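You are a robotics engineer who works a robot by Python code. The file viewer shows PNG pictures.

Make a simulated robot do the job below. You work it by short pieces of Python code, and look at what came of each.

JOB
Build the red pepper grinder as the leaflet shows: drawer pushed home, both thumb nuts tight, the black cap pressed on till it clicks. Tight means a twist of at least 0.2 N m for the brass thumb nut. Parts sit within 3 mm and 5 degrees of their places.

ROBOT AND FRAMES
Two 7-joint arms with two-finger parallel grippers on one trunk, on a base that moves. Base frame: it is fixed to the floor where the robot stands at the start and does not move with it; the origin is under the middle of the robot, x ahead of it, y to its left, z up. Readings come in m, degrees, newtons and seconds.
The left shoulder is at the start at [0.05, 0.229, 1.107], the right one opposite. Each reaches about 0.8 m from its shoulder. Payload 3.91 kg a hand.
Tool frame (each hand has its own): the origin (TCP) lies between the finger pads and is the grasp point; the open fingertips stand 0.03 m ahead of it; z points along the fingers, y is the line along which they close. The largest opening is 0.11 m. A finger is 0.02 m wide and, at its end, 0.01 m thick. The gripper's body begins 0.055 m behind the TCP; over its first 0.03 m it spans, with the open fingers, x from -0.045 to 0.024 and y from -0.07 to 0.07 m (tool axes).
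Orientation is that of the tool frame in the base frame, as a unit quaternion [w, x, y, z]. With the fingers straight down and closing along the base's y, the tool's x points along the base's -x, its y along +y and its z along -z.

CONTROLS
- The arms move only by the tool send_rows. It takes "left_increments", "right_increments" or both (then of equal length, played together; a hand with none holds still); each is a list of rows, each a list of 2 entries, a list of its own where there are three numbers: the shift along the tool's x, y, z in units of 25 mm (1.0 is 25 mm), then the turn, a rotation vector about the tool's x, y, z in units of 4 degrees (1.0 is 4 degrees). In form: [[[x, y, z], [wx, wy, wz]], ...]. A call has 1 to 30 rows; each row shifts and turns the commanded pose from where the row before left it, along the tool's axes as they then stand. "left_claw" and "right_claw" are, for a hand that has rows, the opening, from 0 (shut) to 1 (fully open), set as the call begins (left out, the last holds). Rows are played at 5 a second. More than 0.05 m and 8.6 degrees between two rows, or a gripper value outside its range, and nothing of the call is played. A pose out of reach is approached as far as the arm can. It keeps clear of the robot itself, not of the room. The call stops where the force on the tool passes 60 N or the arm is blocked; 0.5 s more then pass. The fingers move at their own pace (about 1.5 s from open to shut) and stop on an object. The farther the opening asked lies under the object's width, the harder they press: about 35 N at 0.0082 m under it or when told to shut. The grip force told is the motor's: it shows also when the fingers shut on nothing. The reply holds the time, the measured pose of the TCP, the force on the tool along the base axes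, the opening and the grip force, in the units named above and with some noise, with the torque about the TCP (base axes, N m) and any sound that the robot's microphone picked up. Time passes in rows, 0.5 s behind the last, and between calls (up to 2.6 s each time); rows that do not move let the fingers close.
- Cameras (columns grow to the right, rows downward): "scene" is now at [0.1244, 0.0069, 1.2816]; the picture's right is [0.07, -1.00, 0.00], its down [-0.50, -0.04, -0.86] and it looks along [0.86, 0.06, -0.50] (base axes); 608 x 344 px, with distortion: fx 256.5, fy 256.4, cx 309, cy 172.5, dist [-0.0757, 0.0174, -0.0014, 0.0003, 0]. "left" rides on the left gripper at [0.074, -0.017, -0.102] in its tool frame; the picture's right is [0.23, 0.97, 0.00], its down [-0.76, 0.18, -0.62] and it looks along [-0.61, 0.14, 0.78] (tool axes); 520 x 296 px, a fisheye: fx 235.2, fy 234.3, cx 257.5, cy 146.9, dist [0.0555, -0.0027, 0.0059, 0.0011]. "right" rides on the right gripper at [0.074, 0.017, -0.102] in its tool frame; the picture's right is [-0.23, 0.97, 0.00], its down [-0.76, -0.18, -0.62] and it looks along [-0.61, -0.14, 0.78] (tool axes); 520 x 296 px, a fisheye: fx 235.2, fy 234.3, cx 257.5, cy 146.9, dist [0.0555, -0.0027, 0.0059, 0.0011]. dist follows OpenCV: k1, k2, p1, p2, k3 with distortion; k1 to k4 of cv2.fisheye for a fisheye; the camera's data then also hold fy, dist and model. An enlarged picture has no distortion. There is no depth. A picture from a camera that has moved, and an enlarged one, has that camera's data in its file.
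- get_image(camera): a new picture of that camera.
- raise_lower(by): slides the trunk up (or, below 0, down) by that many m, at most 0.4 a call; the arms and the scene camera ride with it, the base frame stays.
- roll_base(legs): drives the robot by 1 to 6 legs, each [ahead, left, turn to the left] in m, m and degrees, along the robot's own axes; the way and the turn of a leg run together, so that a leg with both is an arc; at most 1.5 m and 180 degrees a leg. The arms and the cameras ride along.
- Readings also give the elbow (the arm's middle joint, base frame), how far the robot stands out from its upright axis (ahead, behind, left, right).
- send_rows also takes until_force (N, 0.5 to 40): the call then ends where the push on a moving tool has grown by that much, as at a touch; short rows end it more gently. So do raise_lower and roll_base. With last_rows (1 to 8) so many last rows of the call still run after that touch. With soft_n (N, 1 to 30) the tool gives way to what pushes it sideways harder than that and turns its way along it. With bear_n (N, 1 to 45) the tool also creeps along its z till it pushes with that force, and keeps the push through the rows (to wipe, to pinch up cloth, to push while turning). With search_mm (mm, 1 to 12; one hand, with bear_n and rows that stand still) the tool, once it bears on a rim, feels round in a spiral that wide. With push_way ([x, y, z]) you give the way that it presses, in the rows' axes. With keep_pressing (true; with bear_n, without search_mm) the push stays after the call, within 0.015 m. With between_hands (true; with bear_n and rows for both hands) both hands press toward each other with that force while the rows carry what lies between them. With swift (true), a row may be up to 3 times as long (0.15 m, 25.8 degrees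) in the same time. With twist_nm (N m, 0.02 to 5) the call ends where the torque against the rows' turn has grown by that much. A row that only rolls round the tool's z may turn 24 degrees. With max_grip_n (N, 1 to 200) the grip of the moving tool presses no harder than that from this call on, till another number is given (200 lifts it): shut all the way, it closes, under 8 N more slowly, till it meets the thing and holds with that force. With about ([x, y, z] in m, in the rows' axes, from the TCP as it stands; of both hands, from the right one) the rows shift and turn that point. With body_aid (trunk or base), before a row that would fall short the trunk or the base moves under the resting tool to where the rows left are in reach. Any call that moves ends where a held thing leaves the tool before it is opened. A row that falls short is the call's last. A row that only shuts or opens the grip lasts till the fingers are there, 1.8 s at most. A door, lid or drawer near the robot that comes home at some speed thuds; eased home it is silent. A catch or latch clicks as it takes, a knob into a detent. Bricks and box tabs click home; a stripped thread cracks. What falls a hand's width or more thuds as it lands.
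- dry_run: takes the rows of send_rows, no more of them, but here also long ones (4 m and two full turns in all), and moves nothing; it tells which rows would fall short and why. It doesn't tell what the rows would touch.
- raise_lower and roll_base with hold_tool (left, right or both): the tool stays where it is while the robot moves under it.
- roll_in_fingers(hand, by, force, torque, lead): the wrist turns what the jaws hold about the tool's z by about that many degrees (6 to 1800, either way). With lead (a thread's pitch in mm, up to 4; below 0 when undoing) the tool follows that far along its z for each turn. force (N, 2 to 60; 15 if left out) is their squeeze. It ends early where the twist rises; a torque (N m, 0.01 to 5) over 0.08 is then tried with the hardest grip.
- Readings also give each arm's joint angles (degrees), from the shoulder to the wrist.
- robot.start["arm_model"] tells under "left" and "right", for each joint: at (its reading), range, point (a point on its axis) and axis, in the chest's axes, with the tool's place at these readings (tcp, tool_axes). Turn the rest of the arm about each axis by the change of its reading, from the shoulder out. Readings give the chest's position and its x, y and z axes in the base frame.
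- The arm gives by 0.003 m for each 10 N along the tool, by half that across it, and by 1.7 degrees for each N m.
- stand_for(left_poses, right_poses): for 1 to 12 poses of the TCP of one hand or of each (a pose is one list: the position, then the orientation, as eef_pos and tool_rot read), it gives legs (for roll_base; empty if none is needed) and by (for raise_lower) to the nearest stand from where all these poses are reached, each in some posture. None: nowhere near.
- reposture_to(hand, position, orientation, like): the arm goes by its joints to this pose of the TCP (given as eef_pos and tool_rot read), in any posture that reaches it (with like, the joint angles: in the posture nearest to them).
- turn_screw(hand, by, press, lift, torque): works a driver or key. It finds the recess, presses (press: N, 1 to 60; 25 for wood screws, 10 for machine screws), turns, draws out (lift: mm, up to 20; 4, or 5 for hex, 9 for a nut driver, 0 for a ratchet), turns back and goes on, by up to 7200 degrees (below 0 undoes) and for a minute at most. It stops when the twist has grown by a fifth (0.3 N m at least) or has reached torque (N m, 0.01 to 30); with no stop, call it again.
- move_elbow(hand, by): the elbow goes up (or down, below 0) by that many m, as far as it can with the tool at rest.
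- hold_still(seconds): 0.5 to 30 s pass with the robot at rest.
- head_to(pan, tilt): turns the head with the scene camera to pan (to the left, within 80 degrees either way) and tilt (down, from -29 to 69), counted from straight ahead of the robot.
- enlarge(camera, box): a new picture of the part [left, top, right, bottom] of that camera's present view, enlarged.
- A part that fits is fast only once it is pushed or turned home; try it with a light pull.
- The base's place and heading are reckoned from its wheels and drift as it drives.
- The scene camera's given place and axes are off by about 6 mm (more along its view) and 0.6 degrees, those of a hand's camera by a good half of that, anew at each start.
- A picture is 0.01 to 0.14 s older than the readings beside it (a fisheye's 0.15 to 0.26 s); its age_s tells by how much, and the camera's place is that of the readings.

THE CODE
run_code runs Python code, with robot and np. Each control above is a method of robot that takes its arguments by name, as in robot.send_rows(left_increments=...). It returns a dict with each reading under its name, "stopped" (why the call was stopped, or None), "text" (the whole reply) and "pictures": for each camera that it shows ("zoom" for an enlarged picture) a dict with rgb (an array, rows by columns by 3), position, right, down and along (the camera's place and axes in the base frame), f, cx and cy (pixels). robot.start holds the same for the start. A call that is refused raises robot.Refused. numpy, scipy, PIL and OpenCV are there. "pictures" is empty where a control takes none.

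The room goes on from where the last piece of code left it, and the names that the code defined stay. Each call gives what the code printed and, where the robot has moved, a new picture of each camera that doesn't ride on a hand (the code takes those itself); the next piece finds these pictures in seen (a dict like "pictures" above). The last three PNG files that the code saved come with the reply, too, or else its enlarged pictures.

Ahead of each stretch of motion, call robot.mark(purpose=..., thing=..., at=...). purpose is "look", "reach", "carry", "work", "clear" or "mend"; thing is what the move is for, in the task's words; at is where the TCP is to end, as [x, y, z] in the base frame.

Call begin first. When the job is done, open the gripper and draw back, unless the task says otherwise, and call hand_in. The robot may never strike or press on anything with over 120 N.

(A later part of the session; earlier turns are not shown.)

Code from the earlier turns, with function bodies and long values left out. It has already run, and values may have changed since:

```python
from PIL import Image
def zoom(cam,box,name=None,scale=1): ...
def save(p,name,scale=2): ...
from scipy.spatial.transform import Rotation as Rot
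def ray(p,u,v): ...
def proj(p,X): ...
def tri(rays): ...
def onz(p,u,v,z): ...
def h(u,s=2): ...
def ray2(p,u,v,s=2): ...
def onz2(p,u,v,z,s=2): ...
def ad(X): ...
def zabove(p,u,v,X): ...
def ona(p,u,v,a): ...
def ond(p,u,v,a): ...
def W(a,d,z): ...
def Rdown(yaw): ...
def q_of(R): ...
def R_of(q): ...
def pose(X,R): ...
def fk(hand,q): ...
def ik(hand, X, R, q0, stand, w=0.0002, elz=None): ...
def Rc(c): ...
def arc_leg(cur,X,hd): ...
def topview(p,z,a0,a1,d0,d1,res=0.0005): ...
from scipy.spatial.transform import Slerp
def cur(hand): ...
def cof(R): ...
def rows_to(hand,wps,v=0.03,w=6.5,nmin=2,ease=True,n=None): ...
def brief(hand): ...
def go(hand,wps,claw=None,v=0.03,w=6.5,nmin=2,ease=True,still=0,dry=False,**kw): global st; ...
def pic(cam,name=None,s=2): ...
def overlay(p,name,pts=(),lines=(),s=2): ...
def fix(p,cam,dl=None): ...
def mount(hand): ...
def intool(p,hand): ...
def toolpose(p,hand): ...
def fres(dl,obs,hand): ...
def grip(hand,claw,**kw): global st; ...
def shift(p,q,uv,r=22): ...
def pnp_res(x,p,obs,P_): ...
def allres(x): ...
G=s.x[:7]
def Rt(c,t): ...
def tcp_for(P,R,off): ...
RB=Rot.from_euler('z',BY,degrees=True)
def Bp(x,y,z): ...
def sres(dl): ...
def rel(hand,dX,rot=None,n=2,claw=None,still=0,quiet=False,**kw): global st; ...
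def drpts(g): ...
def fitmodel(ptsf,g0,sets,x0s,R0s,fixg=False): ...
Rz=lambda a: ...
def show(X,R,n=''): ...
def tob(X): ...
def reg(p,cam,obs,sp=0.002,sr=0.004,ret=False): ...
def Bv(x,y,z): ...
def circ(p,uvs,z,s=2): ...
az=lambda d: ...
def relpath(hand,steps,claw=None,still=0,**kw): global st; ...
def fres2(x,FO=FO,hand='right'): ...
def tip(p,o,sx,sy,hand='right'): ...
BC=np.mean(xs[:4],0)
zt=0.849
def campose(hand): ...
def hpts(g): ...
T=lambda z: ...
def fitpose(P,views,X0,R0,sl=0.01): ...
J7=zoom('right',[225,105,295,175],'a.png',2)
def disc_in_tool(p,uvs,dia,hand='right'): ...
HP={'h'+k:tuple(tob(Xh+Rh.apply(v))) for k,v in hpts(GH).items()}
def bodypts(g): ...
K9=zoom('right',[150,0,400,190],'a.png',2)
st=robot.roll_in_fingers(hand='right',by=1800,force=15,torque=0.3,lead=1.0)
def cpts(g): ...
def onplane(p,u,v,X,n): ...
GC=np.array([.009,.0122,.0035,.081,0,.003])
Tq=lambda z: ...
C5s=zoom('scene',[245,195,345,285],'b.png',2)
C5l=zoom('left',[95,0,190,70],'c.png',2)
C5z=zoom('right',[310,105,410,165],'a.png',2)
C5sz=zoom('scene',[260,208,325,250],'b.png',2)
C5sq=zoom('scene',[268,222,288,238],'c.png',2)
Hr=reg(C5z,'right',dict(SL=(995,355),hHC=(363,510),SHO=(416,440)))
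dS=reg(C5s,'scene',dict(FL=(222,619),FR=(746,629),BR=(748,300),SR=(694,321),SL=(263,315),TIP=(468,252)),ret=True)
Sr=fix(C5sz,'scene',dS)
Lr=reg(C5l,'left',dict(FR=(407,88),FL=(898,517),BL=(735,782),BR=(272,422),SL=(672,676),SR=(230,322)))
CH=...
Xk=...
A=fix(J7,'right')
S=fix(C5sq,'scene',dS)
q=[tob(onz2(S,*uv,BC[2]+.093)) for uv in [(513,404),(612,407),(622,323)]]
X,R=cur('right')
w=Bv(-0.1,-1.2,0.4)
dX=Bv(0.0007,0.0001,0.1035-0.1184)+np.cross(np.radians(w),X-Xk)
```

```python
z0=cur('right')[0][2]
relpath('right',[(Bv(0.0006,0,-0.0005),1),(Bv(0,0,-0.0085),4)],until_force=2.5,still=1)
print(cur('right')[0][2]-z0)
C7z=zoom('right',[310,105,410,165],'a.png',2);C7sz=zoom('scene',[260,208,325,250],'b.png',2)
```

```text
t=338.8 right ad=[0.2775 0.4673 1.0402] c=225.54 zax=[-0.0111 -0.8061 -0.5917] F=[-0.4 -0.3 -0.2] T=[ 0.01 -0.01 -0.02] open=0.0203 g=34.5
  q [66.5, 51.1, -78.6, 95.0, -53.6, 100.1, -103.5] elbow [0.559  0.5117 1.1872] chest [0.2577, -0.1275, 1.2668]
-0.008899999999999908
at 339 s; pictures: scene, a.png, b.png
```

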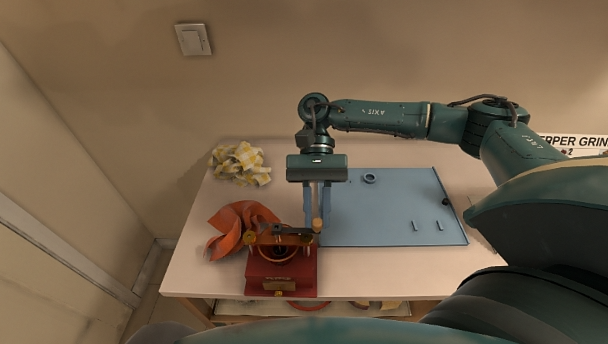

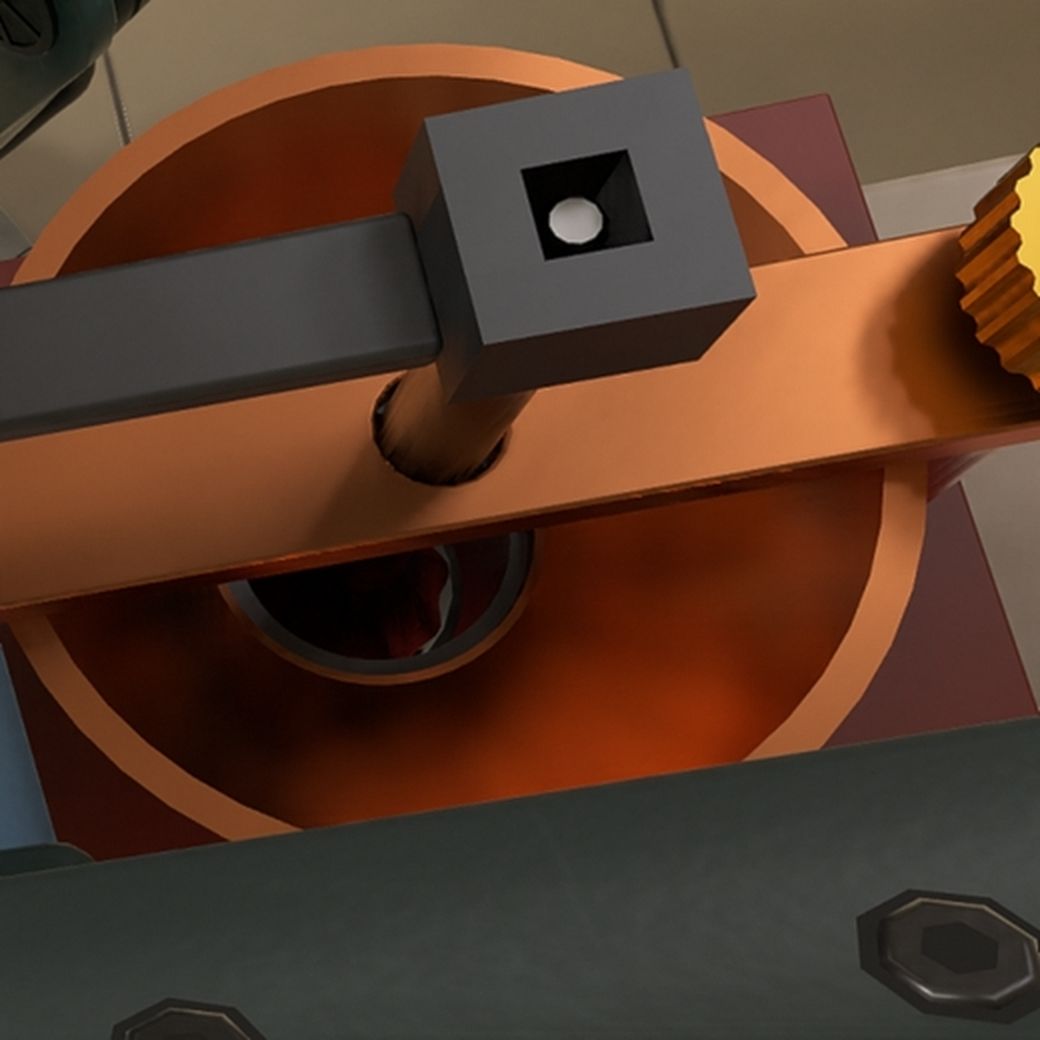

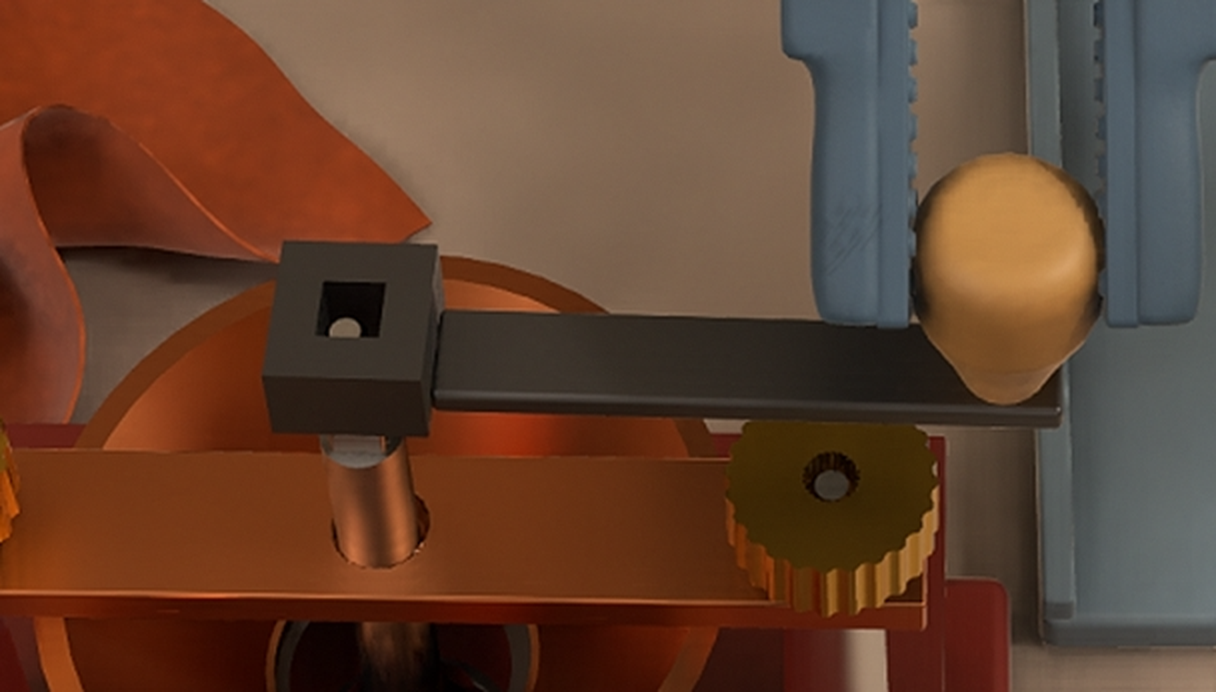

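```python
import inspect
X,R=cur('right'); print(ad(X),tob(X)); print(R)
print(st['text'])
```

```text
[0.2775 0.4673 1.0402] [0.0744 0.0204 0.1327]
Rotation.from_matrix(array([[-0.4147, -0.7314, -0.5414],
                            [-0.4225,  0.6817, -0.5973],
                            [ 0.8059, -0.019 , -0.5917]]))
t: 338.8
left_eef_pos: [0.172, 0.2162, 1.3662]
left_tool_rot: [0.0, -0.627, 0.779, -0.001]
left_contact_force: [-0.1, 0.3, 0.6]
left_ft_torque: [-0.02, -0.01, -0.02]
left_opening: 0.11
left_gripper_force: 0.1
left_joint angles: [124.8, 40.0, -74.2, 105.9, -50.1, 115.7, -100.6]
left_elbow: [-0.093, 0.2072, 1.4125]
right_eef_pos: [0.5172, 0.167, 1.0402]
right_tool_rot: [-0.411, -0.352, 0.82, -0.188]
right_contact_force: [-0.5, 0.0, -0.2]
right_ft_torque: [0.0, -0.01, -0.02]
right_opening: 0.0203
right_gripper_force: 34.5
right_joint angles: [66.5, 51.1, -78.6, 95.0, -53.6, 100.1, -103.5]
right_elbow: [0.7577, 0.0142, 1.1872]
right joints allow a turn about the tool's z of: [300.0, -70.0]
trunk travel left (down, up): [-0.488, 0.015]
robot x, y, heading: [0.2547, -0.1273, 77.4]
stands out: [0.532, 0.295, 0.48, 0.525]
chest position: [0.2577, -0.1275, 1.2668]
chest axes: [[0.2145, 0.9767, 0.0], [-0.9767, 0.2145, 0.0], [0.0, 0.0, 1.0]]
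head pan, tilt: [-30.1, 45.1]
stops so far: 1
at 339 s; pictures: none, as the robot has not moved
```

```python
X,R=cur('right')
robot.mark(purpose='carry',thing='crank',at=(X+Bv(-0.0008,-0.0004,-0.0145)).tolist())
relpath('right',[(Bv(-0.0008,-0.0004,0.0),2),(Bv(0,0,-0.016),16)],until_force=2.5,still=1)
print(tob(cur('right')[0]))
C8z=zoom('right',[310,105,410,165],'a.png',2); C8sz=zoom('scene',[260,208,325,250],'b.png',2)
```

```text
t=342.8 right ad=[0.2781 0.466  1.027 ] c=225.49 zax=[-0.0143 -0.8068 -0.5907] F=[ 0.3  0.7 -0.1] T=[-0.02  0.04 -0.02] open=0.0203 g=35.1
  q [65.2, 50.4, -78.9, 94.0, -54.8, 99.4, -104.8] elbow [0.5575 0.5087 1.1825] chest [0.2576, -0.1276, 1.2668]
   ["stopped in row 18 (right hand): the force on the tool changed by as much as was asked; the commanded pose now lies on the row's line, as far along as the tool got"]
[0.075  0.0191 0.1195]
at 343 s; pictures: scene, a.png, b.png
```

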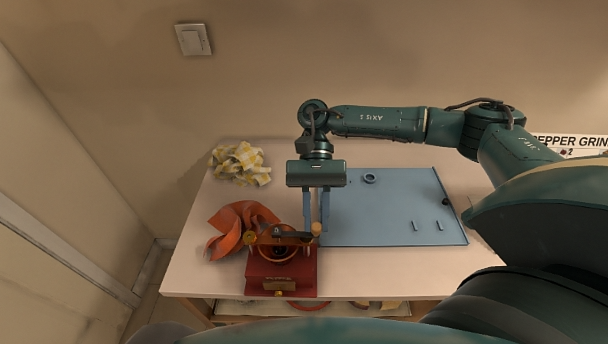

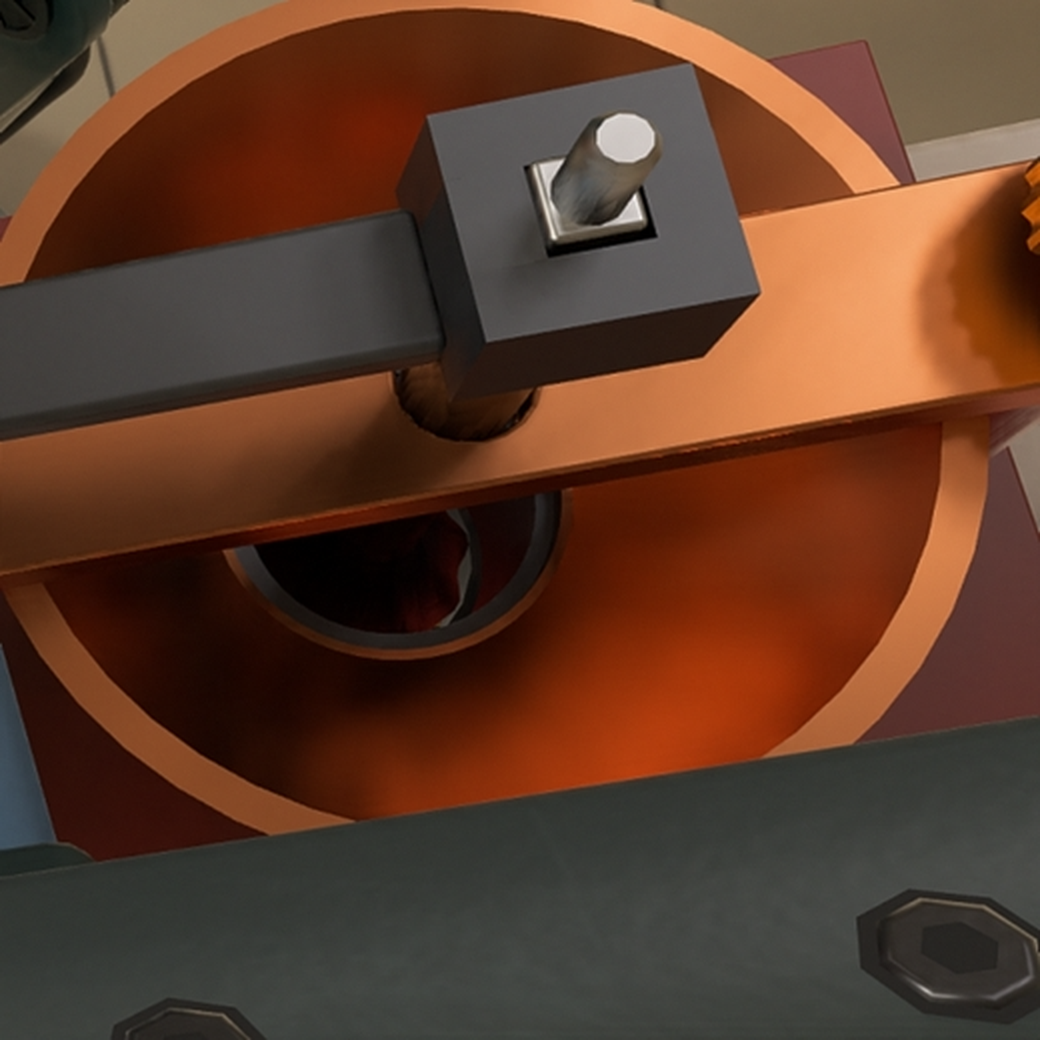

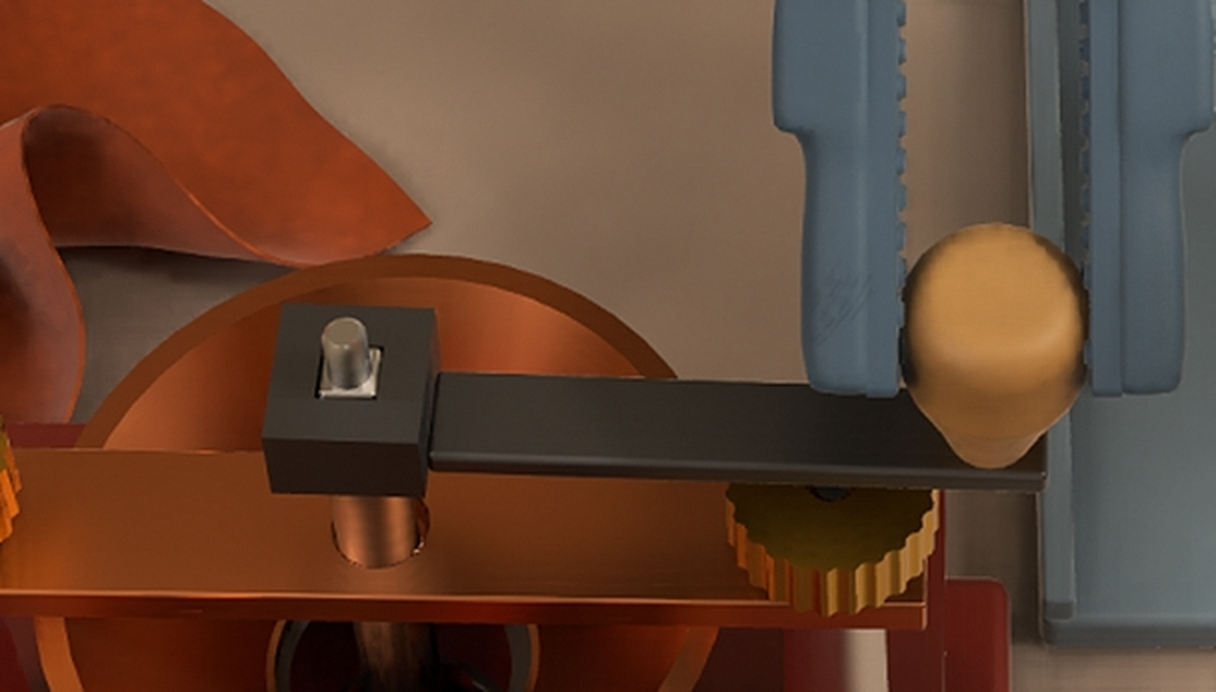

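```python
K0=zoom('scene',[425,188,465,213],'a.png',2); print(K0['rgb'].shape)
K0w=zoom('scene',[380,140,540,250],'b.png',2)
K0l=zoom('left',[95,0,190,70],'c.png',2)
```

```text
(346, 608, 3)
at 343 s; pictures: a.png, b.png, c.png
```

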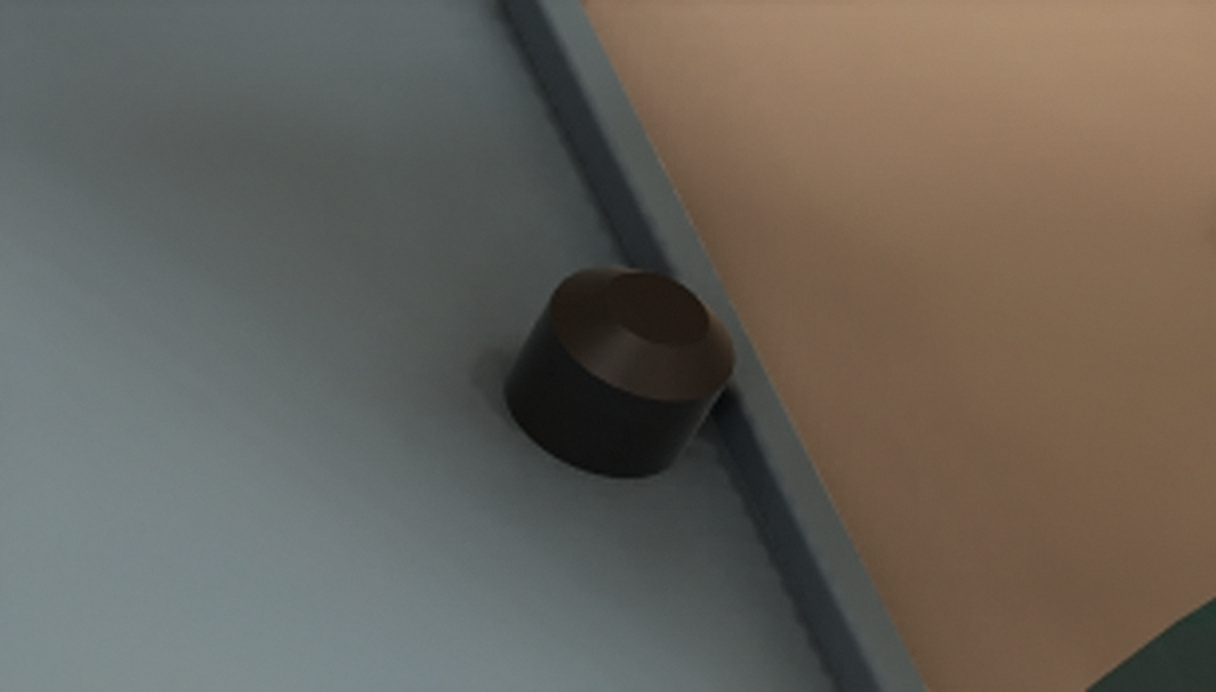

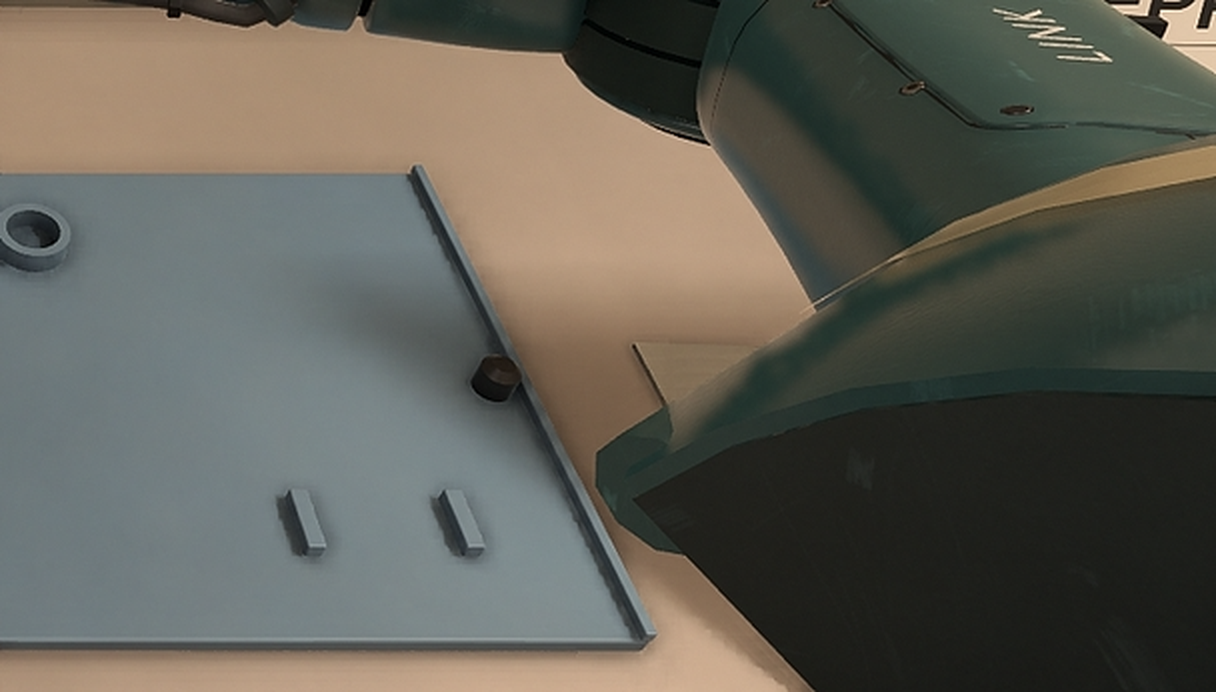

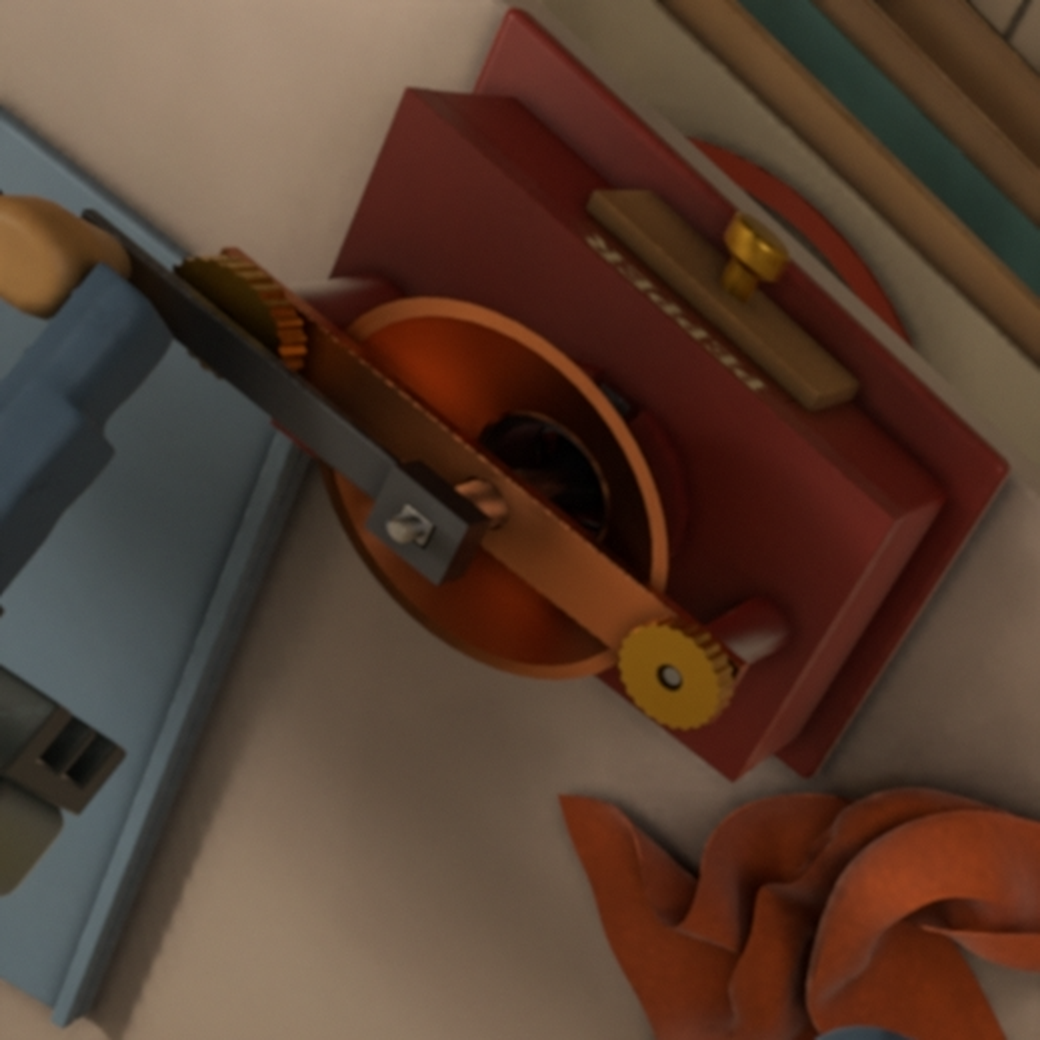

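```python
q=fix(K0,'scene')
Cb,db=circ(q,[(505,392),(520,428),(560,461),(600,475),(635,477),(665,469)],zt); print(ad(Cb),db)
rim=[(550,308),(570,277),(608,267),(735,358),(720,390),(675,401),(620,388),(570,352)]
for hh in (0.010,0.012,0.014,0.016):
    c,d=circ(q,rim,zt+hh); print(hh,ad(c),d)
top=[(610,297),(640,272),(690,288),(709,320),(680,343),(630,327)]
for hh in (0.014,0.016,0.018,0.02):
    c,d=circ(q,top,zt+hh); print(hh,ad(c),d)
print('rim inner foot',ad(onz2(q,720,440,zt)),ad(onz2(q,600,210,zt)))
for hh in (0.003,0.004,0.005,0.006): print(hh,ad(onz2(q,755,440,zt+hh)),ad(onz2(q,803,440,zt+hh)))
print(zt)
```

```text
[0.654  0.6282 0.849 ] 0.017584495449720863
0.01 [0.6564 0.6306 0.859 ] 0.01797081478047003
0.012 [0.655 0.629 0.861] 0.017906786522023842
0.014 [0.6536 0.6274 0.863 ] 0.01784275826340897
0.016 [0.6522 0.6259 0.865 ] 0.01777873000508569
0.014 [0.6567 0.6309 0.863 ] 0.00963296090950897
0.016 [0.6553 0.6293 0.865 ] 0.009598393287984099
0.018 [0.6539 0.6277 0.867 ] 0.009563825667008804
0.02 [0.6525 0.6261 0.869 ] 0.009529258045610408
rim inner foot [0.6658 0.6242 0.849 ] [0.6655 0.6556 0.849 ]
0.003 [0.6673 0.6219 0.852 ] [0.6723 0.6218 0.852 ]
0.004 [0.6666 0.6211 0.853 ] [0.6716 0.621  0.853 ]
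0.005 [0.6659 0.6203 0.854 ] [0.6709 0.6203 0.854 ]
0.006 [0.6652 0.6196 0.855 ] [0.6701 0.6195 0.855 ]
0.849
at 343 s; pictures: none, as the robot has not moved
```

```python
CAP=W(0.6540,0.6280,zt)
X,R=cur('right'); zax=R.as_matrix()[:,2]
print((R.inv()*Rt(225.5,54)).magnitude(),(R.inv()*Rt(225.5,-54)).magnitude())
sg=1 if (R.inv()*Rt(225.5,54)).magnitude()<0.2 else -1
Rg=Rc(137)
wps=[(X-zax*0.035+[0,0,0.005],R),(W(0.42,0.56,1.075),Rt(200,sg*35)),(W(0.58,0.615,1.02),Rt(155,sg*8)),(W(0.652,0.628,0.935),Rg)]
go('right',wps,dry=True)
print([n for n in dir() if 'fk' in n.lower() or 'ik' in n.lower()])
print(robot.stand_for(right_poses=[list(W(0.653,0.628,0.882))+list(np.roll(Rg.as_quat(),1)),list(Bp(0,0,0.125))+list(np.roll(Rg.as_quat(),1)),list(Bp(0,0,0.125))+list(np.roll(Rc(226.8).as_quat(),1))])['text'])
```

```text
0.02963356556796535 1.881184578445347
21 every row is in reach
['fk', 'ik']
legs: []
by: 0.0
at 343 s; pictures: scene
```

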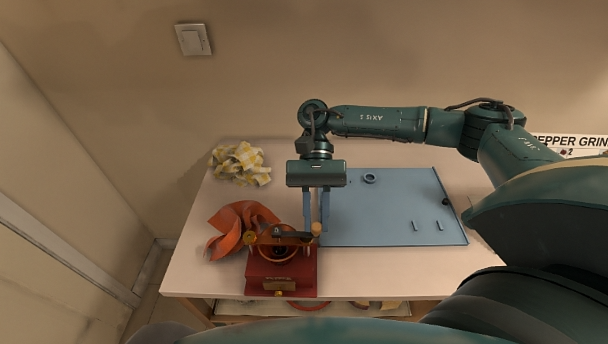

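```python
stand=(0.2577,-0.1275,77.6,1.2668)
def sim(wps,q=None,n=5):
    q=np.array(st['right_joint angles']) if q is None else q
    Xp,Rp=cur('right')
    for Xn,Rn in wps:
        S=Slerp([0,1],Rot.concatenate([Rp,Rn]))
        for t in np.linspace(0,1,n+1)[1:]:
            q,e,pts=ik('right',Xp+(Xn-Xp)*t,S(t),q,stand)
        print(ad(Xn),q.round(0),round(e,4),'elbow',ad(pts[3]),'wrist',ad(pts[5]))
        Xp,Rp=Xn,Rn
sim(wps+[(W(0.653,0.628,0.883),Rg),(W(0.6,0.62,1.0),Rg),(W(0.35,0.53,1.07),Rg),(Bp(0,0,0.16),Rg),(Bp(0,0,0.125),Rg)])
```

```text
[0.2786 0.4942 1.0527] [  69.   49.  -78.   89.  -53.  105. -105.] 0.0 elbow [0.55   0.5152 1.192 ] wrist [0.2814 0.6475 1.1648]
[0.42  0.56  1.075] [  70.   79.  -74.   99.  -60.   95. -103.] 0.0 elbow [0.6812 0.4401 1.2463] wrist [0.4723 0.6557 1.2306]
[0.58  0.615 1.02 ] [ 65.  98. -79.  99. -81.  74. -78.] 0.0 elbow [0.7348 0.3609 1.2807] wrist [0.6055 0.6224 1.2081]
[0.652 0.628 0.935] [ 58.  95. -88.  88. -86.  61. -67.] 0.0 elbow [0.7276 0.376  1.2705] wrist [0.6521 0.6279 1.125 ]
[0.653 0.628 0.883] [ 55.  89. -92.  82. -84.  53. -69.] 0.0 elbow [0.7159 0.3955 1.253 ] wrist [0.6531 0.6279 1.073 ]
[0.6  0.62 1.  ] [ 63.  97. -80. 100. -90.  73. -57.] 0.0 elbow [0.7328 0.3653 1.2788] wrist [0.6001 0.62   1.19  ]
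[0.35 0.53 1.07] [ 74.  70. -73. 125. -94.  94.  -6.] 0.0 elbow [0.6444 0.473  1.2378] wrist [0.3501 0.53   1.26  ]
[0.2025 0.4493 1.0675] [ 77.  38. -77. 121. -97.  99.  22.] 0.0 elbow [0.4875 0.5334 1.2117] wrist [0.2026 0.4492 1.2575]
[0.2025 0.4493 1.0325] [  73.   39.  -80.  121. -102.   96.   21.] 0.0 elbow [0.491  0.5296 1.1956] wrist [0.2026 0.4492 1.2225]
at 343 s; pictures: none, as the robot has not moved
```

```python
X,R=cur('right')
robot.mark(purpose='clear',thing='crank',at=wps[0][0].tolist())
grip('right',0.36)
robot.mark(purpose='reach',thing='black cap',at=W(0.653,0.628,0.883).tolist())
wps[-1]=(W(0.652,0.628,0.925),Rg)
go('right',wps,v=0.028,still=2)
K1=robot.get_image(camera='right')['pictures']['right']; Image.fromarray(K1['rgb']).resize((1040,592),Image.LANCZOS).save('a.png')
K1s=zoom('scene',[260,208,325,250],'b.png',2)
```

```text
t=343.6 right ad=[0.2781 0.466  1.027 ] c=225.49 zax=[-0.0143 -0.8068 -0.5907] F=[-0.  -0.1  0.7] T=[ 0.01 -0.06 -0.01] open=0.0393 g=0.1
  q [65.2, 50.4, -78.9, 94.0, -54.8, 99.3, -104.7] elbow [0.5575 0.5087 1.1825] chest [0.2576, -0.1275, 1.2668]
t=348.7 right ad=[0.6503 0.6282 0.9271] c=137.55 zax=[ 0.0082  0.0009 -1.    ] F=[-0.3 -0.1 -0.1] T=[-0.03  0.01  0.  ] open=0.0393 g=0.2
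  q [56.0, 93.8, -86.8, 87.2, -86.3, 59.5, -67.5] elbow [0.7254 0.3805 1.271 ] chest [0.2576, -0.1275, 1.2665]
at 349 s; pictures: scene, a.png, b.png
```

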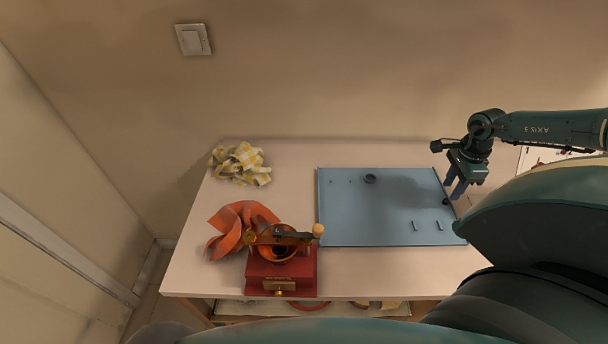

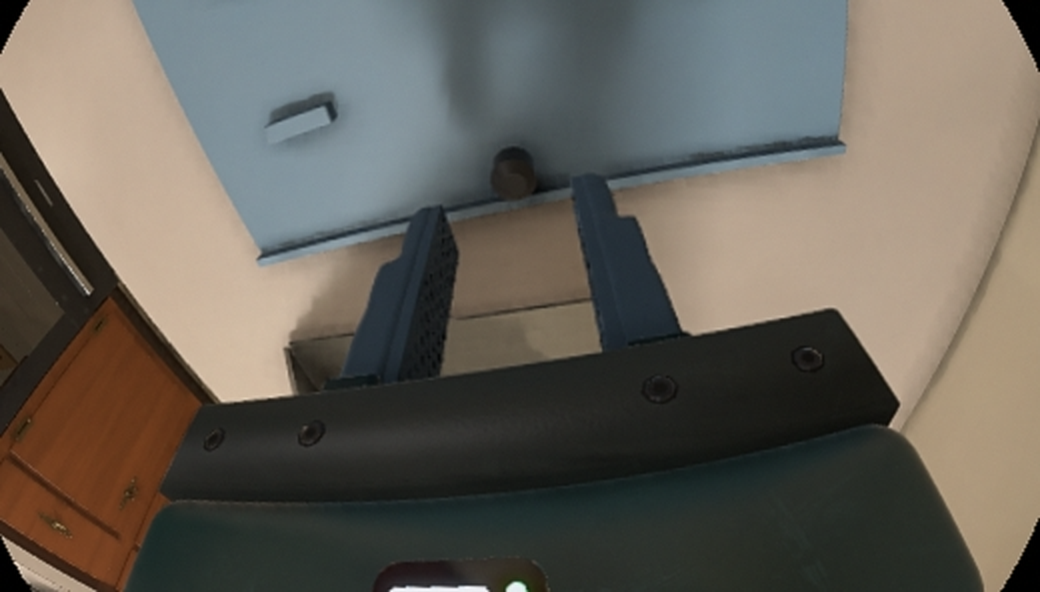

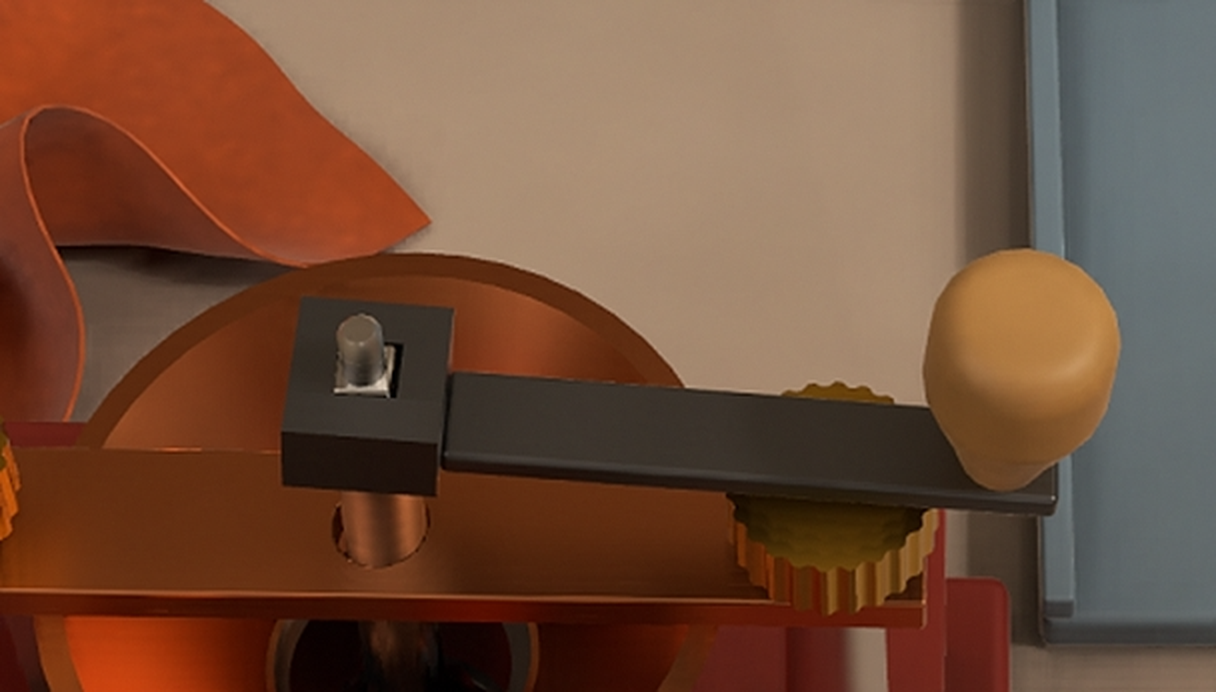

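```python
K1z=zoom('right',[225,60,290,115],'a.png',2)
im=K1z['rgb'].astype(float); im=(255*(im/255)**0.6).astype(np.uint8); Image.fromarray(im).resize((im.shape[1]*2,im.shape[0]*2),Image.LANCZOS).save('a.png')
K1l=zoom('left',[85,0,165,60],'b.png',2)
K1sb=zoom('scene',[225,205,345,305],'c.png',2)
```

```text
at 349 s; pictures: a.png, b.png, c.png
```

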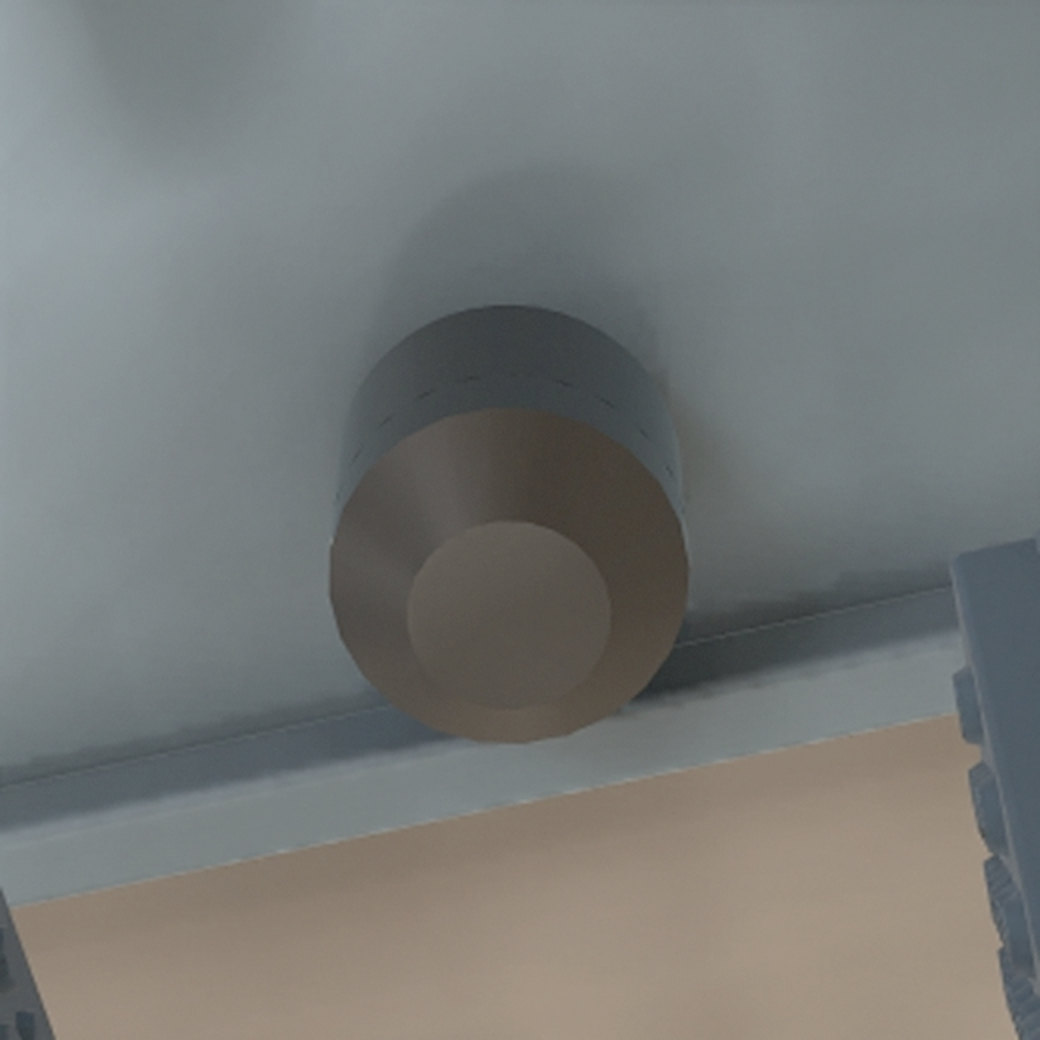

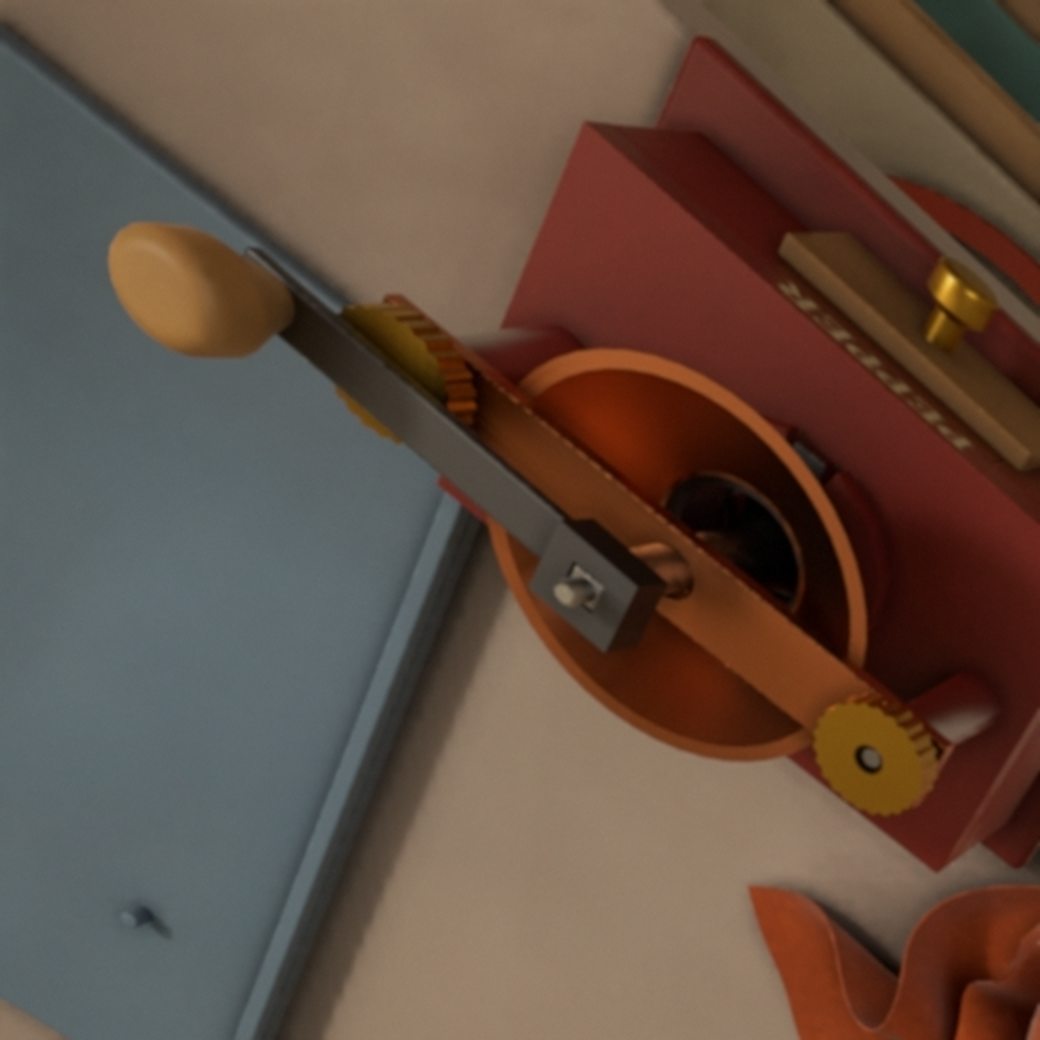

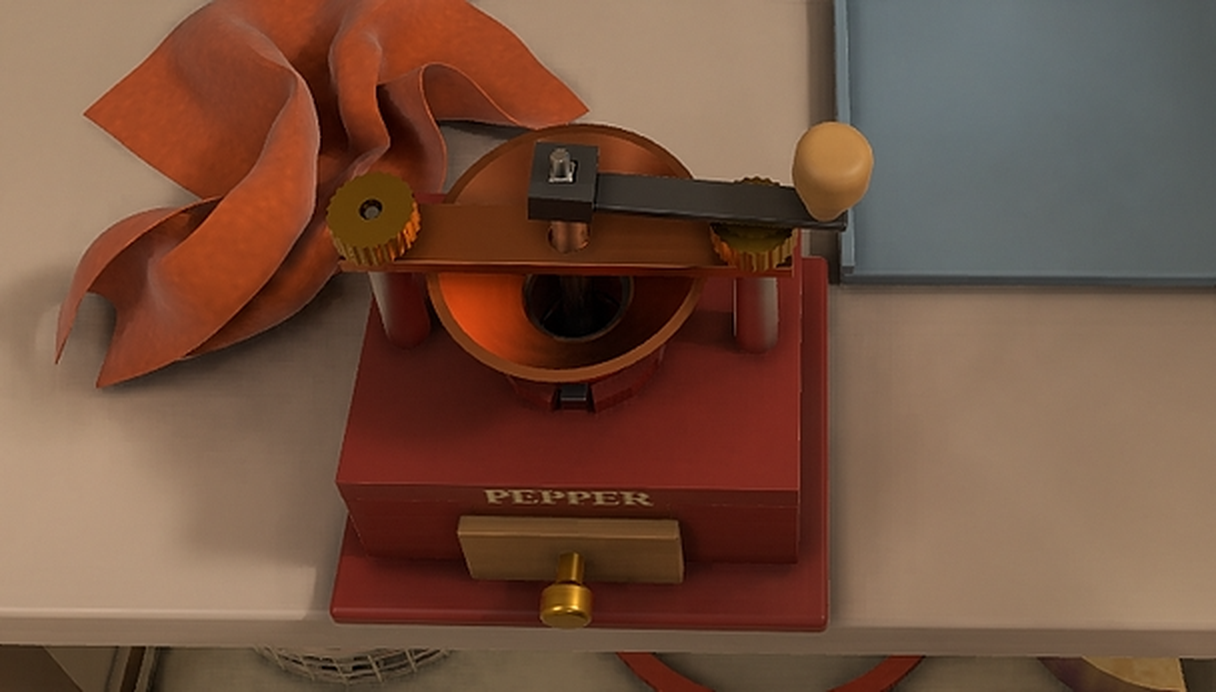

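```python
q=fix(K1z,'right')
rim=[(330,575),(380,459),(510,407),(640,460),(689,575),(630,700),(510,744),(385,697)]
for hh in (0.011,0.0135,0.016):
    c,d=circ(q,rim,zt+hh); print(hh,ad(c),d)
print('bottom',[ (ad(c),d) for c,d in [circ(q,[(352,410),(400,341),(450,314),(505,305),(570,316),(625,352),(660,397)],zt)]])
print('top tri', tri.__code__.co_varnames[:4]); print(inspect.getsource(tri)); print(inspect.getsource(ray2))
print('rim foot',ad(onz2(q,850,608,zt)),ad(onz2(q,200,745,zt)))
for hh in (0.004,0.005,0.006): print(hh,ad(onz2(q,850,655,zt+hh)),ad(onz2(q,850,737,zt+hh)))
print(bodypts(G))
```

```text
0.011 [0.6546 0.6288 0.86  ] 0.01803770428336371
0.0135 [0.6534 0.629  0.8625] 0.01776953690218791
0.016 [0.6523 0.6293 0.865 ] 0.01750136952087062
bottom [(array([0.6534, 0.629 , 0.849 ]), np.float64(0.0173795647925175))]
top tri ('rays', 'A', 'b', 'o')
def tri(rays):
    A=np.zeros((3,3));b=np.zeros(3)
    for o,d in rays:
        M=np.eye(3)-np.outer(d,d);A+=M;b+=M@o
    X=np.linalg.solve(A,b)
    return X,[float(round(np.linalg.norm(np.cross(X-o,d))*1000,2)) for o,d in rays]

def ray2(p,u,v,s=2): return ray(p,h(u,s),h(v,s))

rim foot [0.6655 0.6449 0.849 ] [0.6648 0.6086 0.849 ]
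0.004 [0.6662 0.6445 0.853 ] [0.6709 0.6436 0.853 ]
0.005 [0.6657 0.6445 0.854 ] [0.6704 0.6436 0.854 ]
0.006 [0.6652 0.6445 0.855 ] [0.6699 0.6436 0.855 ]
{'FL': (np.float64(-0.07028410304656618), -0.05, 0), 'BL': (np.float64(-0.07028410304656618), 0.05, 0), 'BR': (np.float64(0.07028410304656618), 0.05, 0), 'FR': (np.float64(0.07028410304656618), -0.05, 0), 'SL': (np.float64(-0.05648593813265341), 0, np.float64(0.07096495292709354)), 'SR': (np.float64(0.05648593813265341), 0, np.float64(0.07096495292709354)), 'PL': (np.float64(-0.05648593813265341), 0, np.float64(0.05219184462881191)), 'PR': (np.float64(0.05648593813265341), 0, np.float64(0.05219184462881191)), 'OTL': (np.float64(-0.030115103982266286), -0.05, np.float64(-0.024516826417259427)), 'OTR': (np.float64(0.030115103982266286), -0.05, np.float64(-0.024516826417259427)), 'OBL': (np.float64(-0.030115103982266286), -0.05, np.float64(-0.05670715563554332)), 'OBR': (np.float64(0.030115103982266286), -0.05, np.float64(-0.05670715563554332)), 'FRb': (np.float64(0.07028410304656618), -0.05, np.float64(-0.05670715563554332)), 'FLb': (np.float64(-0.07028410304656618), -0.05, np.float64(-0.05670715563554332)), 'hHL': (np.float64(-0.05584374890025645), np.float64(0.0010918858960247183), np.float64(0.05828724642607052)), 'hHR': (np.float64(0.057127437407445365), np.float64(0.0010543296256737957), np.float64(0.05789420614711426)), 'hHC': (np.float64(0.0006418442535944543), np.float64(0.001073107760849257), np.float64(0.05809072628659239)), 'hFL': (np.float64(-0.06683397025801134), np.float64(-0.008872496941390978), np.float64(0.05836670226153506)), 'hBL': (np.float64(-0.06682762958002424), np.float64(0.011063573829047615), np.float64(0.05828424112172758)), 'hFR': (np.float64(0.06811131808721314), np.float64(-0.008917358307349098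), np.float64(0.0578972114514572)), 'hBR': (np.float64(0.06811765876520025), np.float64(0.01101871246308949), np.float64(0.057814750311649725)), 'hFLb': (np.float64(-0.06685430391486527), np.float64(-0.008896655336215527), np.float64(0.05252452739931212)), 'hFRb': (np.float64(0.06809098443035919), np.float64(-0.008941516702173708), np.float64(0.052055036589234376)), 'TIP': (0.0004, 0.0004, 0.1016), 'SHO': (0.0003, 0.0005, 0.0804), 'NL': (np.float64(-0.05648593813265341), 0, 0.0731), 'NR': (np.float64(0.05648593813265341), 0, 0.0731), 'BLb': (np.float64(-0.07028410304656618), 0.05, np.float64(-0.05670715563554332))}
at 349 s; pictures: none, as the robot has not moved
```

```python
Xg=W(0.6530,0.6288,0.8825)
robot.mark(purpose='reach',thing='black cap',at=Xg.tolist())
go('right',[(Xg,Rg)],v=0.008,until_force=4,still=1)
K2z=zoom('right',[215,70,295,140],'a.png',2)
def gam(p,name,g=0.6):
    im=(255*(p['rgb']/255.)**g).astype(np.uint8); Image.fromarray(im).resize((im.shape[1]*2,im.shape[0]*2),Image.LANCZOS).save(name)
gam(K2z,'a.png')
K2s=zoom('scene',[420,180,475,220],'b.png',2)
```

```text
t=351.0 right ad=[0.6521 0.6297 0.8822] c=137.08 zax=[-0.0026  0.0012 -1.    ] F=[ 0.  -0.5 -0.8] T=[-0.04 -0.01 -0.02] open=0.0393 g=0.0
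  q [52.1, 89.2, -89.7, 81.5, -84.0, 52.7, -69.2] elbow [0.7121 0.397  1.2528] chest [0.2577, -0.1275, 1.2665]
at 351 s; pictures: scene, a.png, b.png
```

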